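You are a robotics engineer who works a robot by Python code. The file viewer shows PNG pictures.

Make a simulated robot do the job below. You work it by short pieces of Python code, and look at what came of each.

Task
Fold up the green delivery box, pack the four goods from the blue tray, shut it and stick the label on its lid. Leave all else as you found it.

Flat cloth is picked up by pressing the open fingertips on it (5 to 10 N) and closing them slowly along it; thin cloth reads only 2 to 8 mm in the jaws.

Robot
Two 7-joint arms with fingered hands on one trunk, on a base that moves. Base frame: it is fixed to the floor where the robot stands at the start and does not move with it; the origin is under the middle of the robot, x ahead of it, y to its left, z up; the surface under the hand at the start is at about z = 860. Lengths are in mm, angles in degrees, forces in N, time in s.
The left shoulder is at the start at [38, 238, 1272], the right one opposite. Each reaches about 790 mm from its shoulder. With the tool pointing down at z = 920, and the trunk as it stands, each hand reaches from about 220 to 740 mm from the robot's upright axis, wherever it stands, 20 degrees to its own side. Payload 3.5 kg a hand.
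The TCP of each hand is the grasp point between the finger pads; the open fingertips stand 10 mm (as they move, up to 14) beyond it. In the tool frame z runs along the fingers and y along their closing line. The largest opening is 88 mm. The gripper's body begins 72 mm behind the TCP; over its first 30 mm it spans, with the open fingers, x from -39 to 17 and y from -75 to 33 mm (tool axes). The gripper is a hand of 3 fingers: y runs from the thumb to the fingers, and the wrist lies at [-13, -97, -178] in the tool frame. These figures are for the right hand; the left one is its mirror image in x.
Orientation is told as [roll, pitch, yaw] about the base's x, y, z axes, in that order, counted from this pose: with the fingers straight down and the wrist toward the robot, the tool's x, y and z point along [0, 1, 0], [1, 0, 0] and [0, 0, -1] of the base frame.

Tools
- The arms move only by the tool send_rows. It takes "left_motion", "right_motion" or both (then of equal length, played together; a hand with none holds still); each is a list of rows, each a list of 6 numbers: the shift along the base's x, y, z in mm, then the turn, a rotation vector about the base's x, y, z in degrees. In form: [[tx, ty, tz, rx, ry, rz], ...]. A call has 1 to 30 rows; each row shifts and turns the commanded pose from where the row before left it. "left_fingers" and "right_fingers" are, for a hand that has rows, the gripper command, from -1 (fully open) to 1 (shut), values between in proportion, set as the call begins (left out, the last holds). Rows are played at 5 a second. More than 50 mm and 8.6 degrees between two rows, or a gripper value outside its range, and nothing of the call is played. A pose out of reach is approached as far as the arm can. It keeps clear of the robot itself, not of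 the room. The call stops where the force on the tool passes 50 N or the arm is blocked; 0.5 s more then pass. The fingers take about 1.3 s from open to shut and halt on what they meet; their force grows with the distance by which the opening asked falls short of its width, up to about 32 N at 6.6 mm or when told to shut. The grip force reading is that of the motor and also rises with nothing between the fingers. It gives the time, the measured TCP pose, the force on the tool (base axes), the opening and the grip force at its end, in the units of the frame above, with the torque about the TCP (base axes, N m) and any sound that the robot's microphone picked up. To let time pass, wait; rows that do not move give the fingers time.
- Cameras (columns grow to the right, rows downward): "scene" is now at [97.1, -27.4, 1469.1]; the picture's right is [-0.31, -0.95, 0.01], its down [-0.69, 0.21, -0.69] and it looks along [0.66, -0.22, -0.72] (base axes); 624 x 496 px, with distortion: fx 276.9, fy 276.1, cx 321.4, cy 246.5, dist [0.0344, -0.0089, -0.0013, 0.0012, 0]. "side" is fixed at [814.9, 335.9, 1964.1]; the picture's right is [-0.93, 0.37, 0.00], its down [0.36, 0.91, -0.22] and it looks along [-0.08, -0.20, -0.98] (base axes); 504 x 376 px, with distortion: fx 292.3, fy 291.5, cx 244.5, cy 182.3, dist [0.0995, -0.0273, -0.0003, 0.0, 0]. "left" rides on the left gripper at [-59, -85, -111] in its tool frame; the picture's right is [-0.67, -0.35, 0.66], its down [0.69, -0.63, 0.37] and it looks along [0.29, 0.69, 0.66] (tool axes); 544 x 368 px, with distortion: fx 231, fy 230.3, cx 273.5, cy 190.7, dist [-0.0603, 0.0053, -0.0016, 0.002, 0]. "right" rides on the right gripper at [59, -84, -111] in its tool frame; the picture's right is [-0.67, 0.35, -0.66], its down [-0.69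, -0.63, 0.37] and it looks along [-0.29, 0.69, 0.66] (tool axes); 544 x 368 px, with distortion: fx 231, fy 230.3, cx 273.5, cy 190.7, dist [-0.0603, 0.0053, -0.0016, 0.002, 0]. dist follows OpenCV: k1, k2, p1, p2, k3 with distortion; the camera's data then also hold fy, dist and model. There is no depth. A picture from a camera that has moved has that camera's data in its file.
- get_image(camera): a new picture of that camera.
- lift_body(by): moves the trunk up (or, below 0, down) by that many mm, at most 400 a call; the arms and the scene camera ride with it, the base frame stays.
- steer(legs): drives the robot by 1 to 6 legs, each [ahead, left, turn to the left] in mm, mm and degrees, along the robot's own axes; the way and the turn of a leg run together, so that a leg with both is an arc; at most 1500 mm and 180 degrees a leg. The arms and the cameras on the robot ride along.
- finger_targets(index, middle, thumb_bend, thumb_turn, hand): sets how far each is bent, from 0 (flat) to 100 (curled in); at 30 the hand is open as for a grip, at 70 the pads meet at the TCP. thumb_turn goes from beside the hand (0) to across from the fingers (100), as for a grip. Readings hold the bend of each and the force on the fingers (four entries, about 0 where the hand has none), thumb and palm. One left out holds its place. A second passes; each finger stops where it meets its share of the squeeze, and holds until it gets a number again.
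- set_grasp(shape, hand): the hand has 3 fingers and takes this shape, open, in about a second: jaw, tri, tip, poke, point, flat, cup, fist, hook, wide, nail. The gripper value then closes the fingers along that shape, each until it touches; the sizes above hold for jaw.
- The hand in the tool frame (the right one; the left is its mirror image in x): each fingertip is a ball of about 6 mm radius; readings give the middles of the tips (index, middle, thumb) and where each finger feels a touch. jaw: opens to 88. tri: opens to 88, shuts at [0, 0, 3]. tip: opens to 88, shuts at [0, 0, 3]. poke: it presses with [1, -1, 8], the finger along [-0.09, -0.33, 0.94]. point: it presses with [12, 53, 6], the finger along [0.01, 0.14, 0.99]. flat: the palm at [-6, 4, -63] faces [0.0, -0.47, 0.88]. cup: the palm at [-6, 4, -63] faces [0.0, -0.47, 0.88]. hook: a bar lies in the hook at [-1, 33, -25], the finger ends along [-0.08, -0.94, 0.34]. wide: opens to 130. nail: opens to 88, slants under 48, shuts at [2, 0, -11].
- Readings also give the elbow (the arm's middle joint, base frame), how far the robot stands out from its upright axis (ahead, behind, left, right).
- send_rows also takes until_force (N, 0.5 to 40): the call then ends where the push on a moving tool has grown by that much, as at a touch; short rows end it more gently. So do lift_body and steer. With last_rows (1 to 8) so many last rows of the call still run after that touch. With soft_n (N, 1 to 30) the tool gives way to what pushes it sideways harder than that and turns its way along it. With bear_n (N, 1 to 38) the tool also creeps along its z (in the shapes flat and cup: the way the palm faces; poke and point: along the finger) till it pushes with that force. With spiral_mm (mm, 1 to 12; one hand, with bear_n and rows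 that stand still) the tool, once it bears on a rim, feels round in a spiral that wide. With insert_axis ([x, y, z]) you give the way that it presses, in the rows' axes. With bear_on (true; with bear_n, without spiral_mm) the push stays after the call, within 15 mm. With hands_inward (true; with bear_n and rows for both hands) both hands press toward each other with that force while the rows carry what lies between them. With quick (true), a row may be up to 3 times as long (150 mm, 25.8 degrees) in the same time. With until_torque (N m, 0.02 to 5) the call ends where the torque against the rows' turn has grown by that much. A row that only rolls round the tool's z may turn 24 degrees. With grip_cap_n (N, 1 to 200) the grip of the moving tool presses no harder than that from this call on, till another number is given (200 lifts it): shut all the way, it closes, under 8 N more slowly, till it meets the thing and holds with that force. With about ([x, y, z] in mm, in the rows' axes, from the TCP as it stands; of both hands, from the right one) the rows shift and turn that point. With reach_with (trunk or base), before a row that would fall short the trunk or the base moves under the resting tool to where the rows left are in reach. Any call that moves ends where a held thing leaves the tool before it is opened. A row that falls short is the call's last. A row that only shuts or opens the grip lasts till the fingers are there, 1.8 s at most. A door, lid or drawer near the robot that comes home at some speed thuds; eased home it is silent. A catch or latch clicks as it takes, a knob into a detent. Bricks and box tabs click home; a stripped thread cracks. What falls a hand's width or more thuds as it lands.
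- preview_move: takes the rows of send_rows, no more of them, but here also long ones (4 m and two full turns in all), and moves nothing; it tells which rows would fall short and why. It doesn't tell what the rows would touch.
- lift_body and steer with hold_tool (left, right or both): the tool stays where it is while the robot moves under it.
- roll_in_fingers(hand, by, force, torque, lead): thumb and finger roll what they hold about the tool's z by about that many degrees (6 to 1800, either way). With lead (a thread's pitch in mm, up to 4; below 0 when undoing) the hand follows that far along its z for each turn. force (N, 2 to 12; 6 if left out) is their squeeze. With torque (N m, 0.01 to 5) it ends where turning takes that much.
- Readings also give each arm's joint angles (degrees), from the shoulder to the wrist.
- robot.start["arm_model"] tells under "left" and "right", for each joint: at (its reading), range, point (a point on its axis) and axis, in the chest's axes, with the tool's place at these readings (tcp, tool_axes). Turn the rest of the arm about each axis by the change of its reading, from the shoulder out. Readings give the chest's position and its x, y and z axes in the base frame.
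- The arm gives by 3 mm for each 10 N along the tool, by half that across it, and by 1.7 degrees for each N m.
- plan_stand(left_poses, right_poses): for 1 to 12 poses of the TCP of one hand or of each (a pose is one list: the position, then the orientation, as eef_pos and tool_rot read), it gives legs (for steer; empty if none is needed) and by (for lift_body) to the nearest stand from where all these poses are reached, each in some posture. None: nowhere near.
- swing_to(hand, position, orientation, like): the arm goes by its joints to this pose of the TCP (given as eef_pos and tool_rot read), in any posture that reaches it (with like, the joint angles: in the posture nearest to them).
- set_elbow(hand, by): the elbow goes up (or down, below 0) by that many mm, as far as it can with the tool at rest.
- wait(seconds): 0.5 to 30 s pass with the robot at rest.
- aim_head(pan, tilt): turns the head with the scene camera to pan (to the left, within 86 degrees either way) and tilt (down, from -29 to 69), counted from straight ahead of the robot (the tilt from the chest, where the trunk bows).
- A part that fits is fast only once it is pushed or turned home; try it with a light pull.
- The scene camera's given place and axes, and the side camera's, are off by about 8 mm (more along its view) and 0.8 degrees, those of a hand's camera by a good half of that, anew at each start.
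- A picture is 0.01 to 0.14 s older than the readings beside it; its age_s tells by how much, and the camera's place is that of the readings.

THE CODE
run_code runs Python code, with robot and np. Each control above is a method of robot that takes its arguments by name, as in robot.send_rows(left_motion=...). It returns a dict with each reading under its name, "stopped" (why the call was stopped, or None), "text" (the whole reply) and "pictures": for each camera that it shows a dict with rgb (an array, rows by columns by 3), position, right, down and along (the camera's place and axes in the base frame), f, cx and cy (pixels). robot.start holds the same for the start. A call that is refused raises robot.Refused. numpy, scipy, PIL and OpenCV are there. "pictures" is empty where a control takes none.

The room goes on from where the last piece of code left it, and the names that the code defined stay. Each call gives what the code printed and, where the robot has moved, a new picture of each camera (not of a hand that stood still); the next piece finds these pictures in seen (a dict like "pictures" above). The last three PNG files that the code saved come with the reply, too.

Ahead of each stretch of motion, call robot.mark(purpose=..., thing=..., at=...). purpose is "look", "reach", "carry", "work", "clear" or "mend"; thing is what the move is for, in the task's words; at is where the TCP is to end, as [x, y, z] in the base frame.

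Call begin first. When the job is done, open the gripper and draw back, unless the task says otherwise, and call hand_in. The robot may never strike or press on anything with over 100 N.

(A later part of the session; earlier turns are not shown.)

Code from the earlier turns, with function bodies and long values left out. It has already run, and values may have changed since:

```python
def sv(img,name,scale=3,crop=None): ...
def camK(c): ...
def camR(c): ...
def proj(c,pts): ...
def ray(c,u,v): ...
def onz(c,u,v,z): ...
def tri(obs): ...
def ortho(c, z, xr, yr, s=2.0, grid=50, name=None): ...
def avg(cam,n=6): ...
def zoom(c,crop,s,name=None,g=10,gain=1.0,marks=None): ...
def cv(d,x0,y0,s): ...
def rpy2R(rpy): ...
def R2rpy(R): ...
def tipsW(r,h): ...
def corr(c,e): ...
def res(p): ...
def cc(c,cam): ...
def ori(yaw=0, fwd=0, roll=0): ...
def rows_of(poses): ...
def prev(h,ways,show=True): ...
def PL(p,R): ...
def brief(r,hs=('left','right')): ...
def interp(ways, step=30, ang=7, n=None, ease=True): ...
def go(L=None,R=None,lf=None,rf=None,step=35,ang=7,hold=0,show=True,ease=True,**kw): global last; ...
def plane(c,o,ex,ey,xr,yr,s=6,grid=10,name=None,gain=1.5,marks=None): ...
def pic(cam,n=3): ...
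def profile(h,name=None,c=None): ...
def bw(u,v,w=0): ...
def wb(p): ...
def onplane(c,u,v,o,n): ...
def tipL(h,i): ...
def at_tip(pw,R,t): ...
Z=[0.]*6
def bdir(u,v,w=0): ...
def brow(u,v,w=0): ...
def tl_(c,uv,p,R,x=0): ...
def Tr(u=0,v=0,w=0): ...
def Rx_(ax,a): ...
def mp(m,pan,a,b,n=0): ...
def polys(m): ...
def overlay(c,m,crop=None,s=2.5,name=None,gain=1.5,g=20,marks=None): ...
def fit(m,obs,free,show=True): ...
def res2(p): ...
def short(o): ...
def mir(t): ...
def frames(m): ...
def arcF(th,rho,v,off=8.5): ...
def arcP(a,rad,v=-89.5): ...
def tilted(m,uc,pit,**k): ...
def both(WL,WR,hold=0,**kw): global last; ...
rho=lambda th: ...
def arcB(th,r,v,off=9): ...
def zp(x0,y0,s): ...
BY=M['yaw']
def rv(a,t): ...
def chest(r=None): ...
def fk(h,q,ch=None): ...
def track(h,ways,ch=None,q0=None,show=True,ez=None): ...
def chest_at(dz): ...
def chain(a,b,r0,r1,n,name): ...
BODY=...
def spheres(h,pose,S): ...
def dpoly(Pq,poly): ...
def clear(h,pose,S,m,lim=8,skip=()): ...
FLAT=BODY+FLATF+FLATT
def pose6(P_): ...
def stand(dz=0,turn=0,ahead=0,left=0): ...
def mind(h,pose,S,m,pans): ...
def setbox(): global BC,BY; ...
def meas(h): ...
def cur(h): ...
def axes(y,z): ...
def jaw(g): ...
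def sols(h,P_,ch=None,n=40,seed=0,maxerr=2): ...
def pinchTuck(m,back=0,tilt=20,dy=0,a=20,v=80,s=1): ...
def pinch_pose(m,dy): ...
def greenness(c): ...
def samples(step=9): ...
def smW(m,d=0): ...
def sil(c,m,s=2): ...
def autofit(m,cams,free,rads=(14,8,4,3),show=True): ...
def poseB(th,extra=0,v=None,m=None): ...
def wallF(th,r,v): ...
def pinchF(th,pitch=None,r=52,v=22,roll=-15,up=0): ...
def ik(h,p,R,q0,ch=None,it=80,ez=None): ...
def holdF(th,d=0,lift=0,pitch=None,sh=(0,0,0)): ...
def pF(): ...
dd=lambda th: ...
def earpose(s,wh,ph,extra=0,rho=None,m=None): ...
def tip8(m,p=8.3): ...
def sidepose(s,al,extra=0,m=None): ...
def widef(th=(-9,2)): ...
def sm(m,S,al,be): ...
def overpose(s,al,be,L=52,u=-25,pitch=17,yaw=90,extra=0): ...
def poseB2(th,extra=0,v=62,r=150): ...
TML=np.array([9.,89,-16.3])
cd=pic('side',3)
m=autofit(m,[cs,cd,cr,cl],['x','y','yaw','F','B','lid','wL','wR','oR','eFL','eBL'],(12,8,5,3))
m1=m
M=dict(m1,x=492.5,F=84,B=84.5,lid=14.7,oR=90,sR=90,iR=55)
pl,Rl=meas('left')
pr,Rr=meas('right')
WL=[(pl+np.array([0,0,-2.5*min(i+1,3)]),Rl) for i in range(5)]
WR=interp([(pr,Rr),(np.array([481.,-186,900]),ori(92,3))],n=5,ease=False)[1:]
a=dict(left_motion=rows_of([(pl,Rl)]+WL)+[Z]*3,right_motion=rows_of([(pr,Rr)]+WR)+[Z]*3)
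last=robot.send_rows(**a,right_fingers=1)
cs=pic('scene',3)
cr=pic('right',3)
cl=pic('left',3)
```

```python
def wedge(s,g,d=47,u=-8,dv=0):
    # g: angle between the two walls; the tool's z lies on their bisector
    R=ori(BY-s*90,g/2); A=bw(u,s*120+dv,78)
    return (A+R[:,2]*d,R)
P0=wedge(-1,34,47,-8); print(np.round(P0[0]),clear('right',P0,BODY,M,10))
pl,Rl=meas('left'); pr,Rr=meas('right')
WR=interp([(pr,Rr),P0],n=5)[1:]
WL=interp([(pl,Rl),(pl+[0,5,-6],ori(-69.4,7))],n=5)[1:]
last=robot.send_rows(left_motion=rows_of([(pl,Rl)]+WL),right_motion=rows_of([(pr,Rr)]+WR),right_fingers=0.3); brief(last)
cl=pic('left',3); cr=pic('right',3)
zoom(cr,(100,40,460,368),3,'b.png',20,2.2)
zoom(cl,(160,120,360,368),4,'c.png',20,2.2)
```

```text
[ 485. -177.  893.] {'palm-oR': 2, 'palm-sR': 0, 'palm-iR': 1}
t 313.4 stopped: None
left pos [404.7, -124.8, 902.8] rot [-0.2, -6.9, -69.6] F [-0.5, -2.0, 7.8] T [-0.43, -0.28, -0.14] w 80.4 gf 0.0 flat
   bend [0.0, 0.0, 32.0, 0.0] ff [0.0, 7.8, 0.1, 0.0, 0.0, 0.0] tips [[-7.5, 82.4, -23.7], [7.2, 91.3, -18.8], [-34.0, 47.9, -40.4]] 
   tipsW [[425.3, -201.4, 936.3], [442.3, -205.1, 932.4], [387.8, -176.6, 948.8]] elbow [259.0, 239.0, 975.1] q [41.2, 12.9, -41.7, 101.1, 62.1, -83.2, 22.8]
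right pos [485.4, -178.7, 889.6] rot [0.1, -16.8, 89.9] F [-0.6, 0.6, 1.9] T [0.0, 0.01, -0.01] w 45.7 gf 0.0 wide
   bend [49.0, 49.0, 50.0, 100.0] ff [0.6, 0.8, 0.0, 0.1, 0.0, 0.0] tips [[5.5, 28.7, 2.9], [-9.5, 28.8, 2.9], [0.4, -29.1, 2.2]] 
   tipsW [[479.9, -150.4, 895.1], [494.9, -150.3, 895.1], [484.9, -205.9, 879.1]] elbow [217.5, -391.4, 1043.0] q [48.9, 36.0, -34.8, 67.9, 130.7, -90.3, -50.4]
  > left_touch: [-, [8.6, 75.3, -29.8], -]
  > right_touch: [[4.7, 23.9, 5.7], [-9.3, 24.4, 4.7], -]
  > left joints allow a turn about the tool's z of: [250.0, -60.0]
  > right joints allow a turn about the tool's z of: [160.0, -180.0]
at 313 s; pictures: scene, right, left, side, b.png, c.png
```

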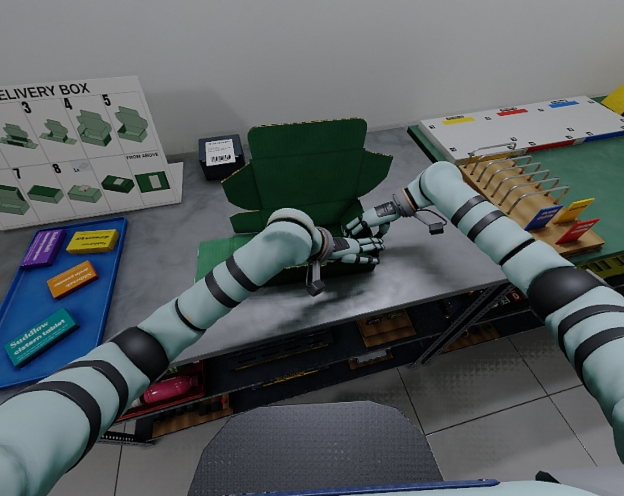

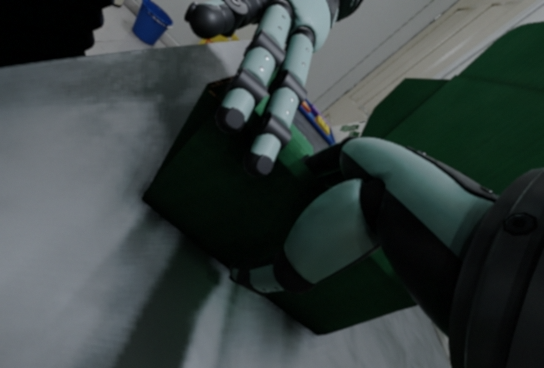

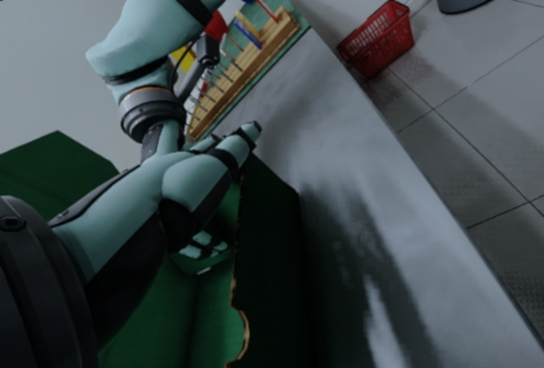

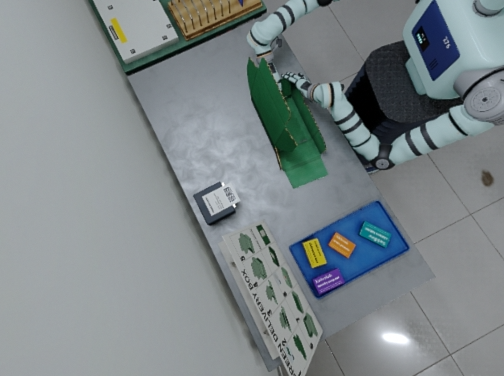

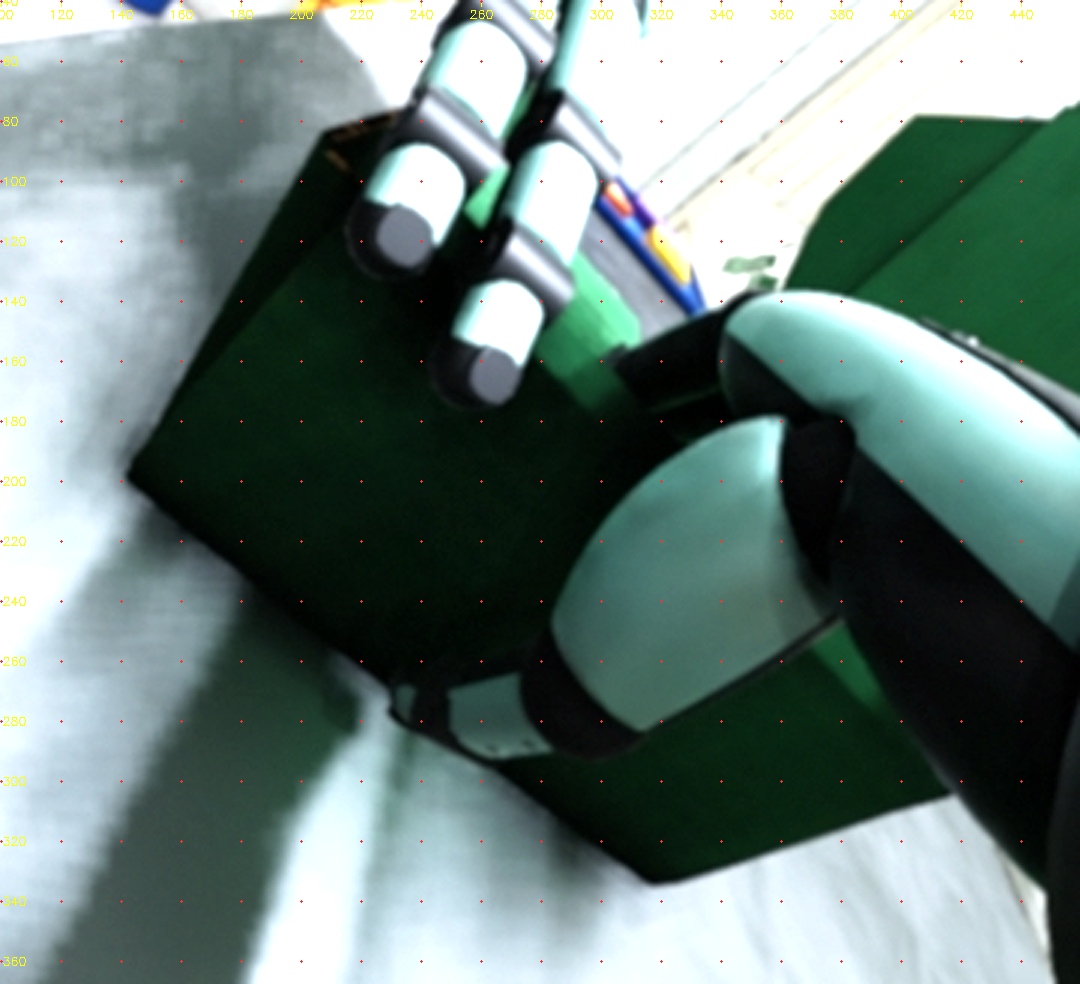

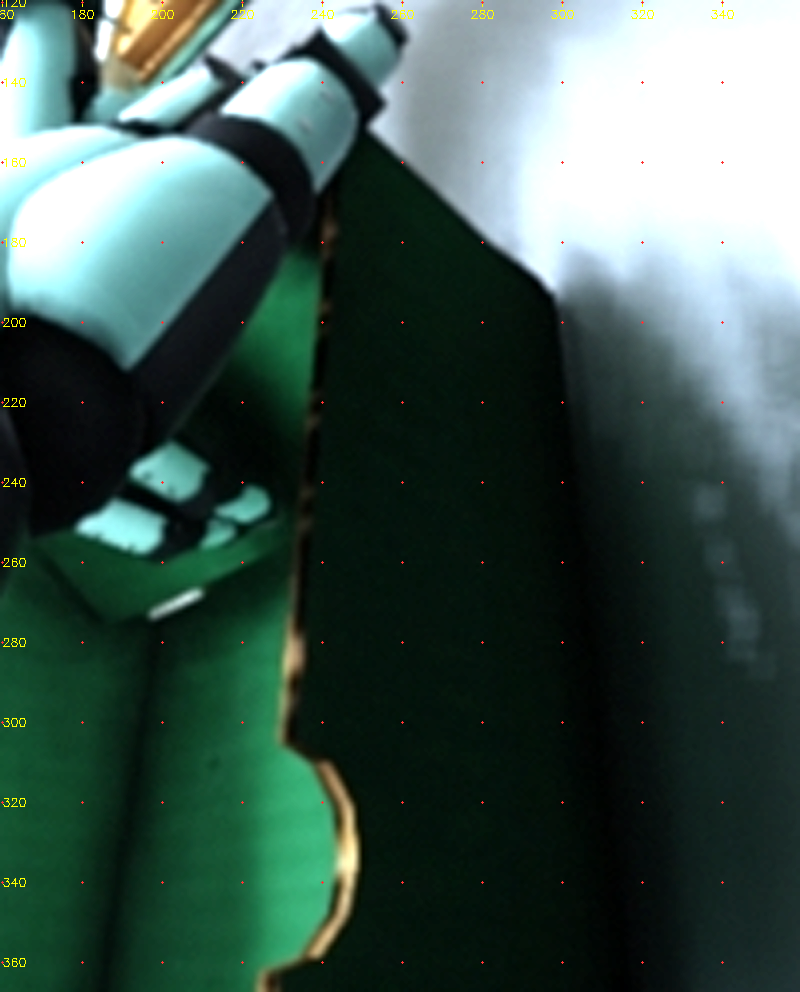

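```python
pr,Rr=meas('right')
WR=interp([(pr,Rr),(pr+[0,-4,1],ori(90.4,12))],n=3)[1:]
last=robot.send_rows(right_motion=rows_of([(pr,Rr)]+WR)+[Z]*4,right_fingers=1); brief(last)
cl=pic('left',3); cr=pic('right',3)
zoom(cr,(100,40,460,368),3,'b.png',20,2.2)
zoom(cl,(160,120,360,368),4,'c.png',20,2.2)
```

```text
t 315.5 stopped: None
left pos [406.1, -124.3, 902.8] rot [-0.2, -7.0, -69.5] F [-1.1, -2.5, 8.7] T [-0.4, -0.34, -0.15] w 80.4 gf 0.1 flat
   bend [1.0, 1.0, 32.0, 0.0] ff [0.6, 7.9, 0.0, 0.1, 0.0, 0.0] tips [[-9.8, 79.2, -19.7], [9.7, 87.9, -15.5], [-34.0, 47.9, -40.4]] 
   tipsW [[423.7, -199.1, 932.0], [445.1, -200.8, 928.9], [389.3, -176.1, 948.9]] elbow [259.0, 239.0, 975.1] q [41.2, 12.9, -41.7, 101.4, 61.9, -83.3, 23.1]
right pos [484.5, -181.4, 890.3] rot [0.1, -12.1, 90.3] F [1.8, 1.6, -0.4] T [-0.05, 0.0, -0.07] w 26.9 gf 31.7 wide
   bend [54.0, 54.0, 63.0, 100.0] ff [16.2, 7.9, 0.0, 0.1, 24.6, 0.1] tips [[5.4, 23.2, 3.1], [-8.6, 24.3, 3.7], [-0.5, -10.0, 1.0]] 
   tipsW [[479.0, -158.1, 892.1], [493.0, -156.8, 891.8], [485.0, -191.0, 887.2]] elbow [219.0, -395.1, 1053.2] q [50.3, 37.0, -36.9, 69.7, 127.6, -90.4, -47.4]
  > left_mean force: [-0.55, -3.96, 9.49]
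  > left_touch: [[-6.2, 68.4, -27.4], [11.1, 73.4, -27.7], -]
  > right_mean force: [0.42, 1.49, 0.11]
  > right_touch: [[5.8, 21.2, 3.3], [-8.8, 21.1, 2.9], [-0.1, -6.7, 0.8]]
  > right joints allow a turn about the tool's z of: [160.0, -190.0]
at 315 s; pictures: scene, right, side, b.png, c.png
```

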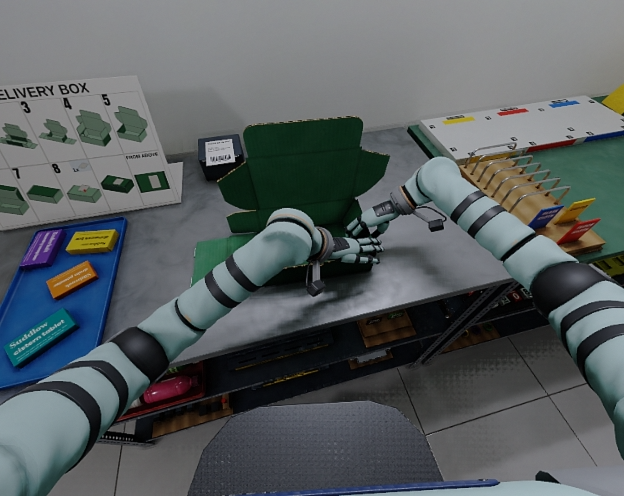

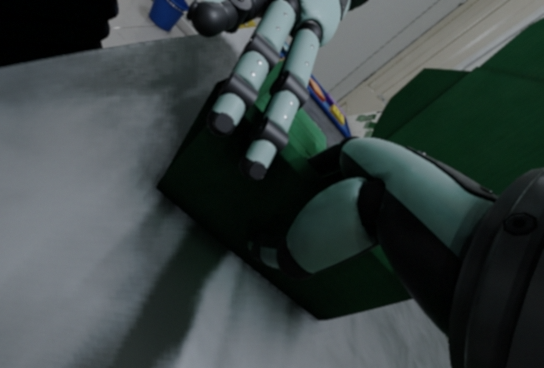

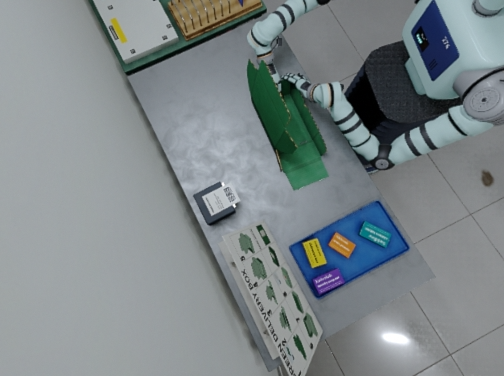

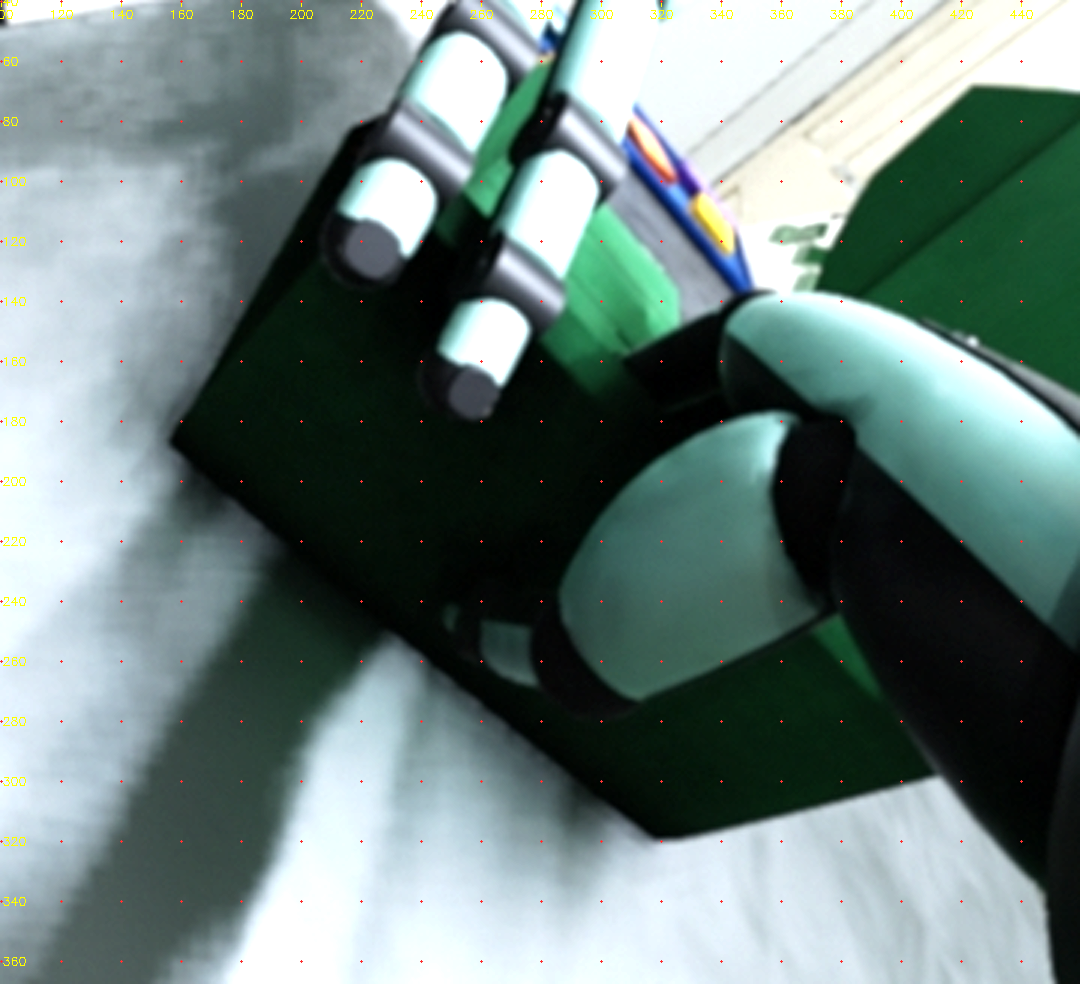

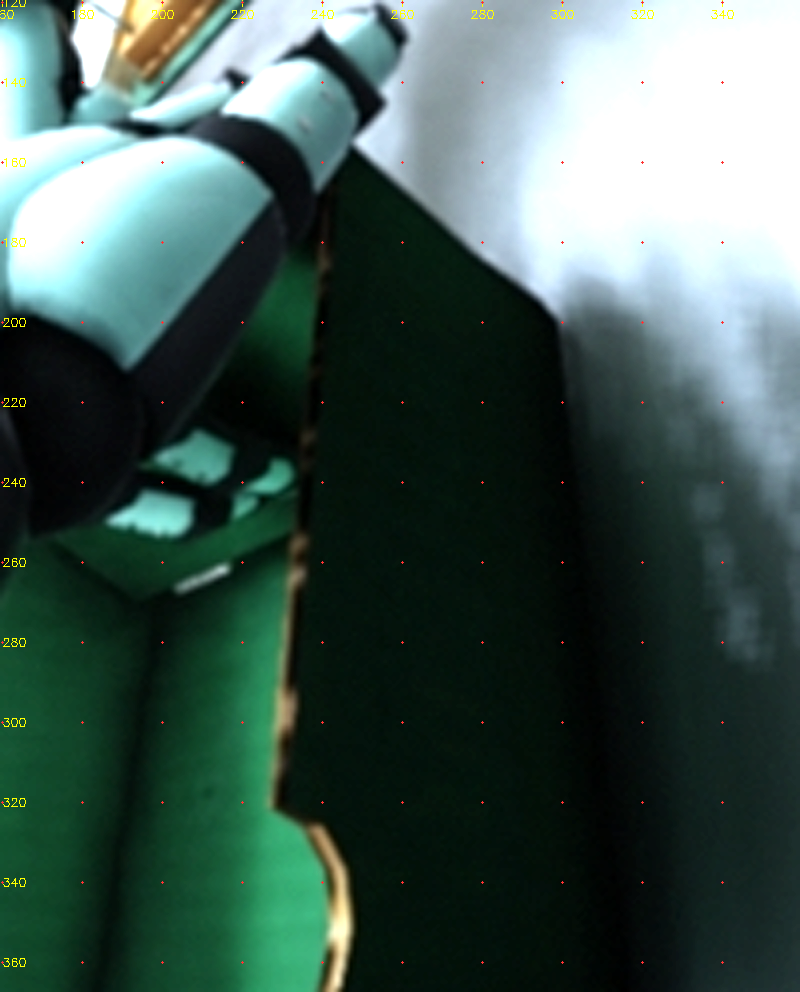

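```python
cd=pic('side',3); cs=pic('scene',6); cl=pic('left',6); cr=pic('right',6)
m=dict(M,x=492,y=-63,yaw=3,sR=90,iR=70)
m=autofit(m,[cs,cd,cr,cl],['x','y','yaw','F','B','lid','wL','wR','eFL','eBL'],(10,6,4,3))
overlay(cs,m,(310,180,400,280),9,'a.png',3.0,10)
overlay(cl,m,(160,200,280,320),8,'b.png',3.0,10)
zoom(cl,(160,200,280,320),8,'c.png',10,3.5)
m1=m
```

```text
{'x': 495.1, 'y': -62.7, 'yaw': 0.2, 'F': 86.9, 'B': 79.2, 'lid': 19.1, 'wL': 25.2, 'wR': 1.8, 'eFL': 1.2, 'eBL': 1.9} n 552 med 0.53
at 315 s; pictures: a.png, b.png, c.png
```

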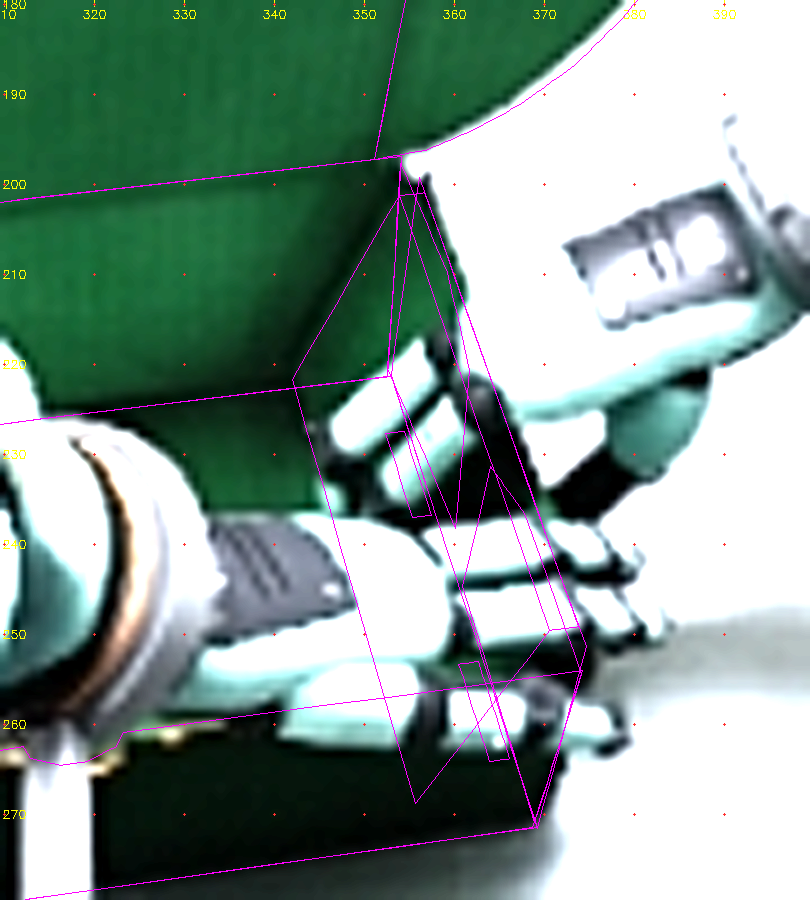

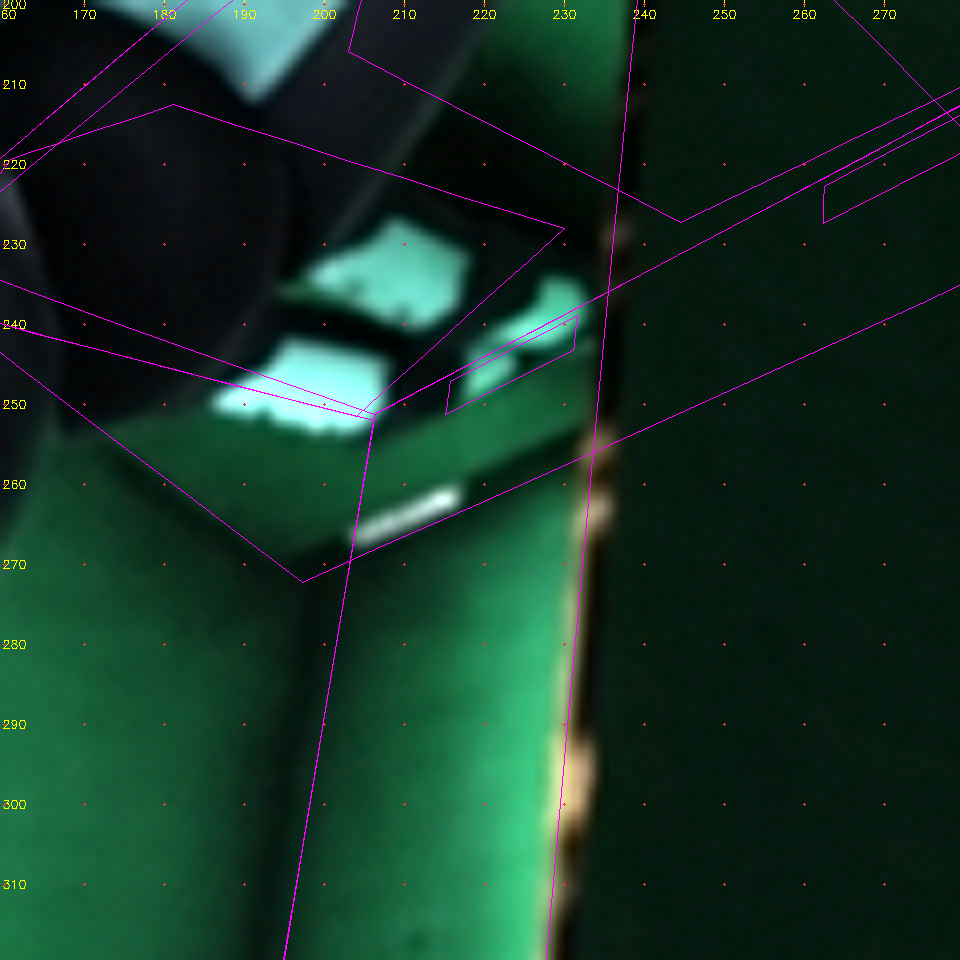

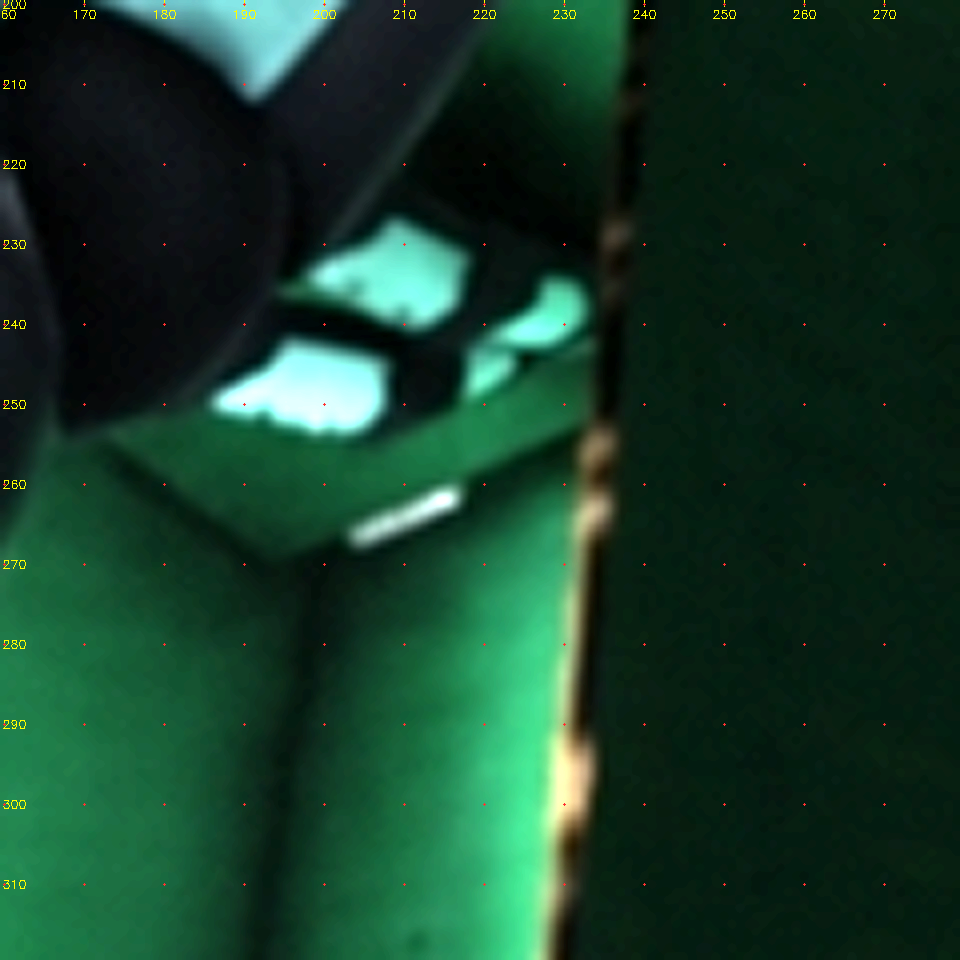

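```python
M=dict(m1,x=493,F=83,B=83.5,lid=14.8); setbox()
pl,Rl=meas('left'); Rf=ori(BY-60,6)
ways=[(pl+[0,0,24],Rl),at_tip(bw(-92,-110,96),ori(BY-64,7),TML),at_tip(bw(-108,-88,80),Rf,TML),at_tip(bw(-104,-84,63),Rf,TML)]
track('left',ways)
print([clear('left',P_,FLAT,M,6) for P_ in interp([(pl,Rl)]+ways,12,7)])
robot.mark(purpose='reach',thing='front wall of the green delivery box',at=[float(x) for x in ways[-1][0]])
go(L=ways,step=20); brief(last,('right',))
```

```text
[ 406 -124  927] q [ 44  13 -40 103  65 -87  26] err 0 0.0 elb [269 233 981] wr [ 377   -9 1092]
[ 355 -100  928] q [ 36  15 -43 118  59 -95  40] err 0 0.0 elb [240 254 959] wr [ 315   12 1093]
[334 -81 914] q [ 31  17 -45 123  54 -98  45] err 0 0.0 elb [217 269 945] wr [ 287   25 1081]
[338 -77 897] q [ 30  18 -46 121  52 -93  42] err 0 0.0 elb [210 277 942] wr [ 291   29 1064]
[{'index-F': 4, 'index-eFR': -4, 'middle-eFR': -7, 'index-oR': -6, 'middle-oR': -8, 'middle-sR': -6, 'index-sR': -5, 'index-iR': -3, 'middle-iR': -7}, {'middle-eFR': -1, 'index-eFR': 4, 'middle-oR': -5, 'index-oR': 0, 'middle-sR': -6, 'index-sR': -2, 'middle-iR': -2, 'index-iR': 2}, {'middle-oR': 5, 'middle-sR': 3}, {}, {}, {'middle-oR': 6, 'middle-sR': 5}, {'middle-oR': 5, 'middle-sR': 4}, {}, {}, {}, {}, {}, {}, {}]
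t 318.3 stopped: None
left pos [336.4, -74.1, 897.3] rot [-0.1, -5.9, -60.0] F [0.5, -0.2, -0.3] T [0.0, -0.02, 0.0] w 80.4 gf 0.0 flat
   bend [1.0, 1.0, 32.0, 0.0] ff [0.0, 0.0, 0.0, 0.0, 0.0, 0.0] tips [[-9.0, 80.7, -20.3], [9.1, 85.4, -11.9], [-34.0, 47.9, -40.4]] 
   tipsW [[367.7, -146.3, 925.8], [386.2, -142.0, 917.9], [328.8, -128.7, 942.5]] elbow [210.6, 274.5, 940.6] q [29.0, 17.6, -46.0, 122.0, 51.6, -94.2, 42.3]
  > right_touch: [[5.9, 19.6, 4.1], [-9.3, 19.5, 3.4], [0.7, -7.7, 2.0]]
  > left joints allow a turn about the tool's z of: [280.0, -50.0]
t 318.3 stopped: None
right pos [484.4, -182.5, 890.9] rot [0.1, -12.0, 90.3] F [0.6, 0.3, 0.4] T [-0.1, 0.0, 0.02] w 25.0 gf 31.5 wide
   bend [55.0, 55.0, 63.0, 100.0] ff [17.6, 8.5, 0.0, 0.0, 27.5, 0.0] tips [[5.9, 23.4, 3.3], [-9.1, 22.2, 3.3], [-0.5, -10.0, 1.0]] 
   tipsW [[478.4, -159.0, 892.5], [493.4, -160.0, 892.3], [484.9, -192.1, 887.8]] elbow [220.1, -394.3, 1051.2] q [50.4, 37.0, -36.9, 69.8, 127.6, -90.4, -47.3]
  > right_touch: [[5.9, 19.6, 4.1], [-9.3, 19.5, 3.4], [0.7, -7.7, 2.0]]
  > left joints allow a turn about the tool's z of: [280.0, -50.0]
at 318 s; pictures: scene, left, side
```

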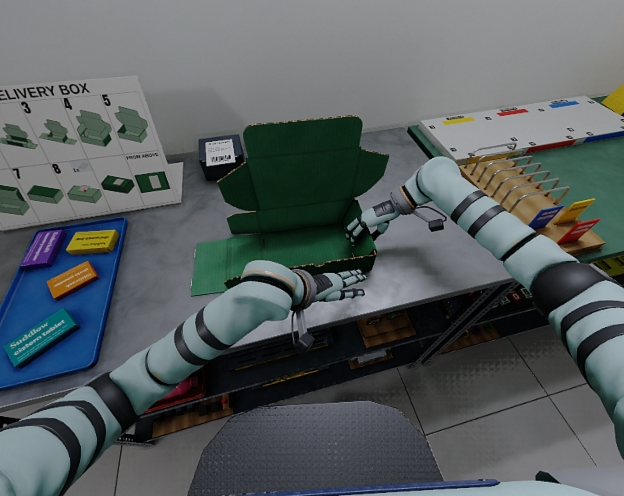

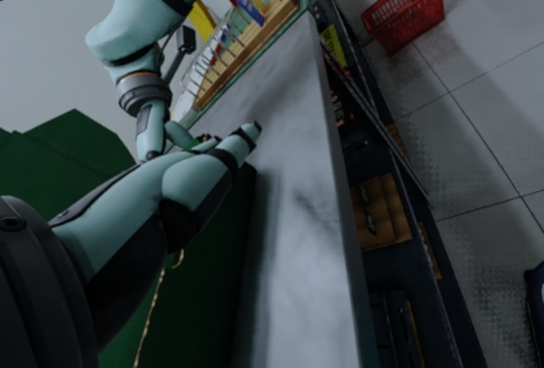

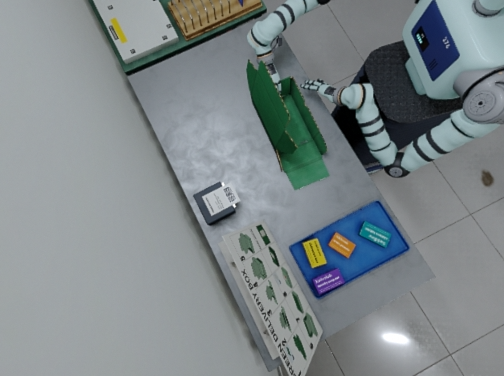

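```python
cd=pic('side',4); cs=pic('scene',6); cl=pic('left',4); cr=pic('right',6)
m=autofit(dict(M,iR=72),[cs,cd,cr,cl],['x','y','yaw','F','B','lid','wL','wR','eFL','eBL'],(6,4,3))
overlay(cr,m,(120,40,460,368),3,'a.png',3.0)
zoom(cr,(180,50,340,200),7,'b.png',10,3.0)
zoom(cs,(325,185,400,285),10,'c.png',10,3.0)
m1=m
```

```text
{'x': 497.4, 'y': -63.4, 'yaw': 1.1, 'F': 83.8, 'B': 81.8, 'lid': 15.9, 'wL': 22.7, 'wR': 0.2, 'eFL': -0.1, 'eBL': 2.3} n 659 med 0.89
at 318 s; pictures: a.png, b.png, c.png
```

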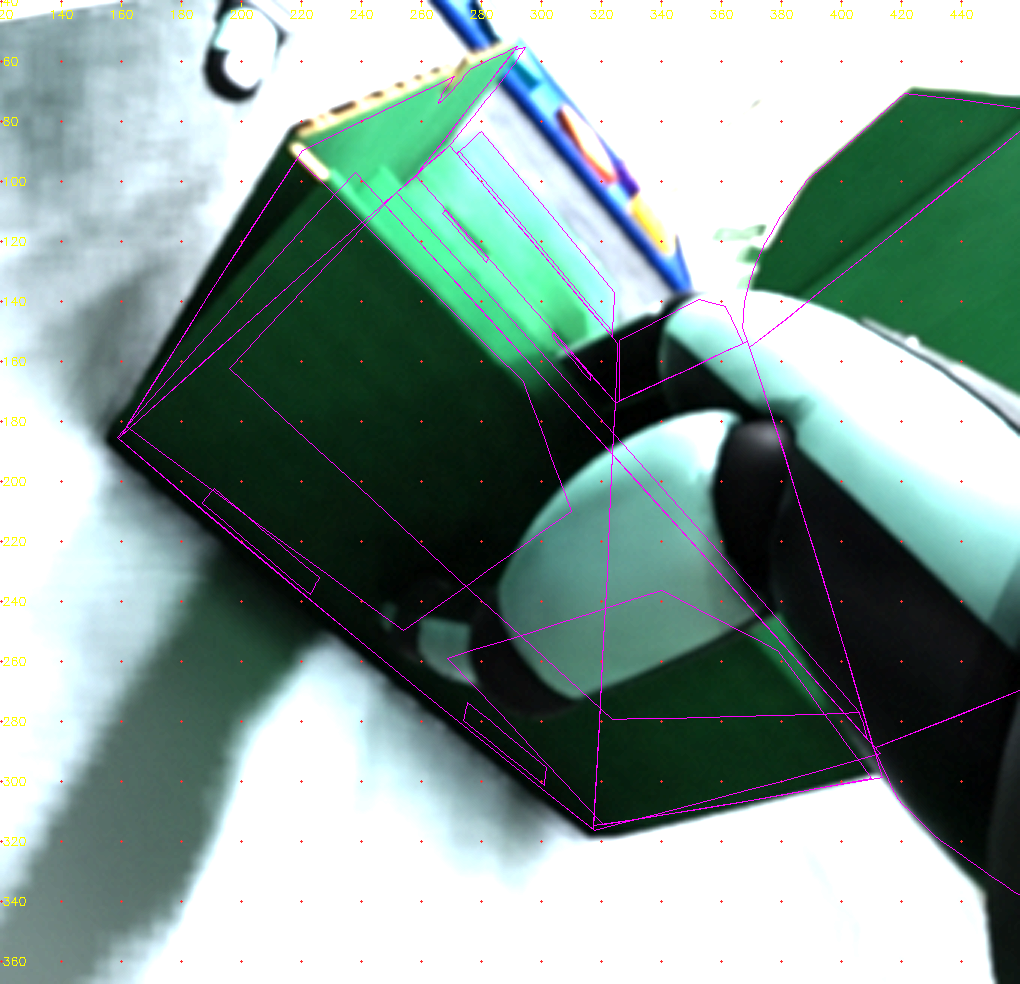

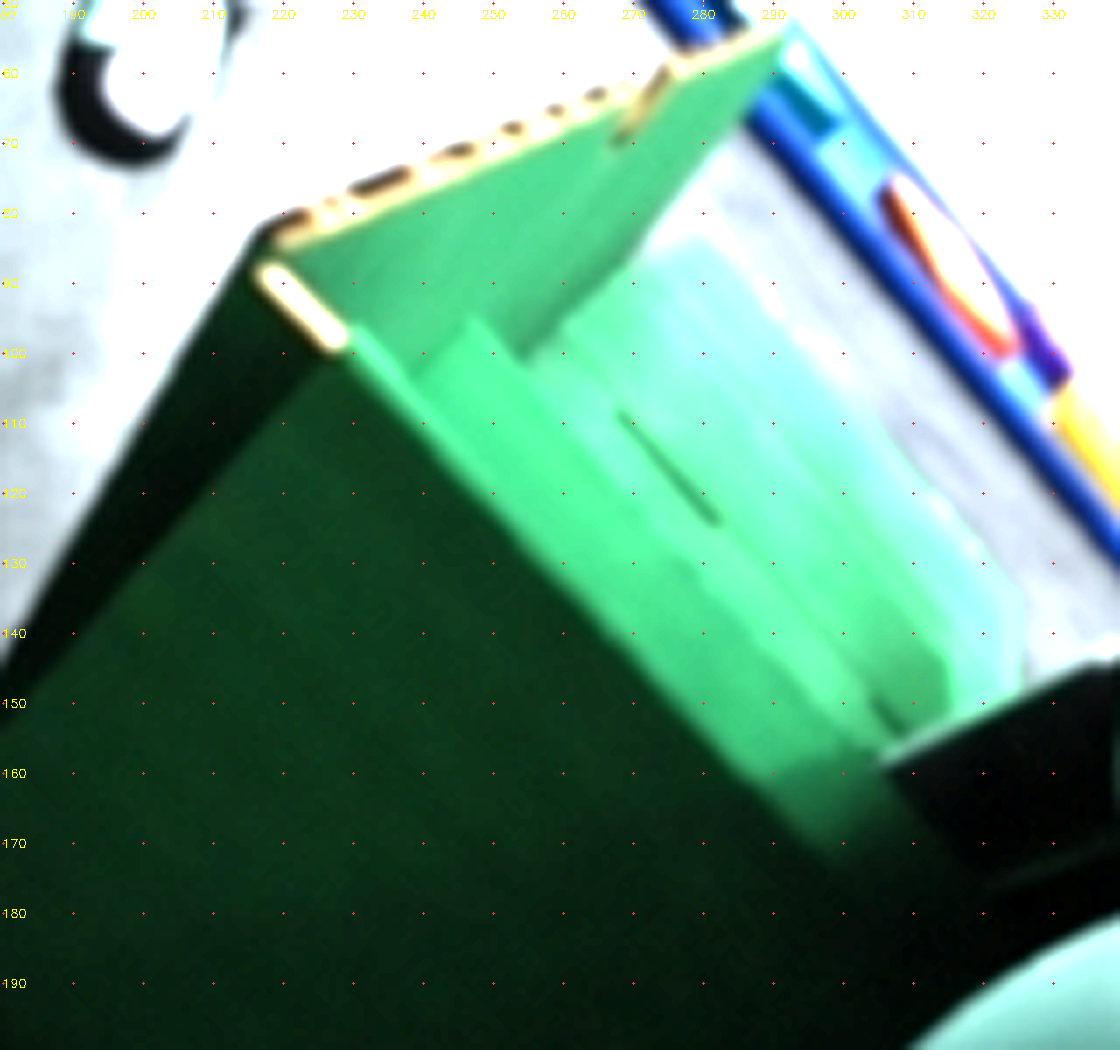

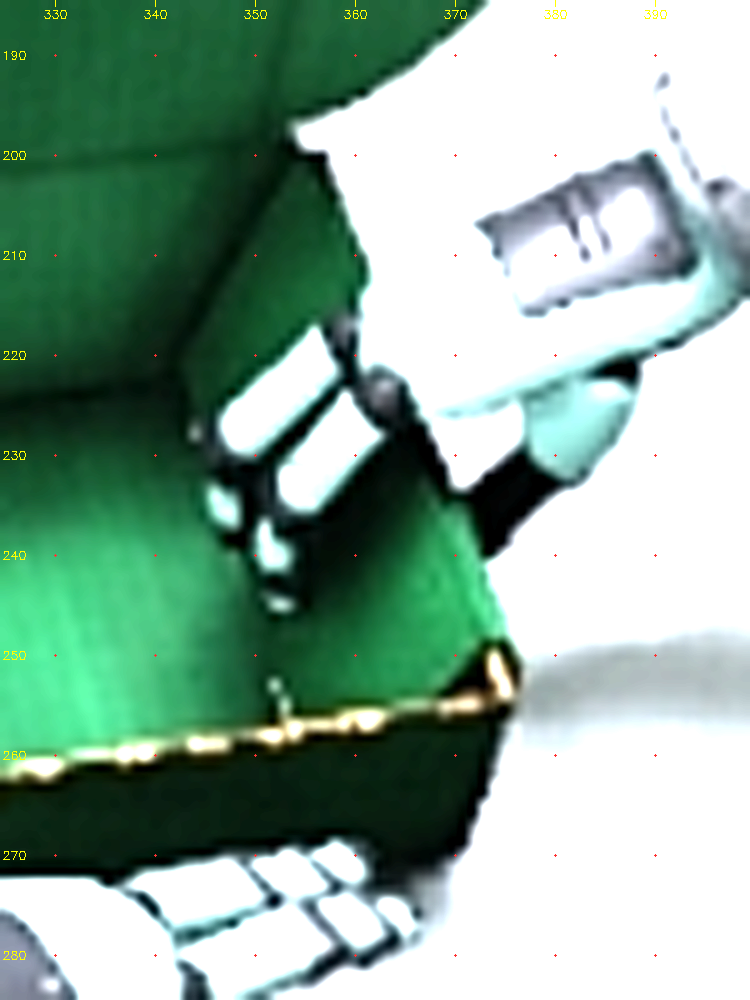

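```python
M=dict(m1,x=495.5,F=83,B=83,lid=14.7,yaw=0.8); setbox()
pr,Rr=meas('right')
WR=interp([(pr,Rr),wedge(-1,32,54,-9)],n=4)[1:]+[wedge(-1,32,d,-9) for d in np.arange(56.5,72,2.5)]
robot.mark(purpose='work',thing='top of the right side wall of the green delivery box',at=[float(x) for x in WR[-3][0]])
last=robot.send_rows(right_motion=rows_of([(pr,Rr)]+WR),right_fingers=0.25,until_force=20); brief(last,('right',))
cr=pic('right',4); cs=pic('scene',4)
zoom(cr,(120,20,460,368),3,'b.png',20,2.5)
zoom(cs,(325,185,400,285),10,'c.png',10,3.0)
```

```text
t 321.6 stopped: stopped in row 11 (right hand): the force on the tool changed by as much as was asked; the commanded pose now lies on the row's line, as far along as the tool got
right pos [490.1, -163.7, 876.4] rot [-0.1, -15.1, 91.1] F [-0.6, 0.0, -1.2] T [-0.06, 0.03, 0.01] w 33.3 gf 23.3 wide
   bend [55.0, 53.0, 59.0, 100.0] ff [10.8, 0.9, 0.0, 0.0, 10.3, 3.7] tips [[5.3, 22.8, 3.2], [-8.7, 24.7, 2.1], [1.2, -13.5, 1.5]] 
   tipsW [[484.4, -141.0, 879.2], [498.3, -139.1, 880.8], [489.1, -176.4, 871.4]] elbow [224.3, -377.7, 1044.3] q [50.0, 33.2, -36.0, 65.2, 128.0, -89.9, -51.6]
  > right_touch: [[5.8, 22.5, 2.9], [-9.3, 21.0, 0.3], [1.0, -10.5, 1.2]]
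  > right joints allow a turn about the tool's z of: [170.0, -60.0]
  > stopped in row 11 (right hand): the force on the tool changed by as much as was asked; the commanded pose now lies on the row's line, as far along as the tool got
at 322 s; pictures: scene, right, side, b.png, c.png
```

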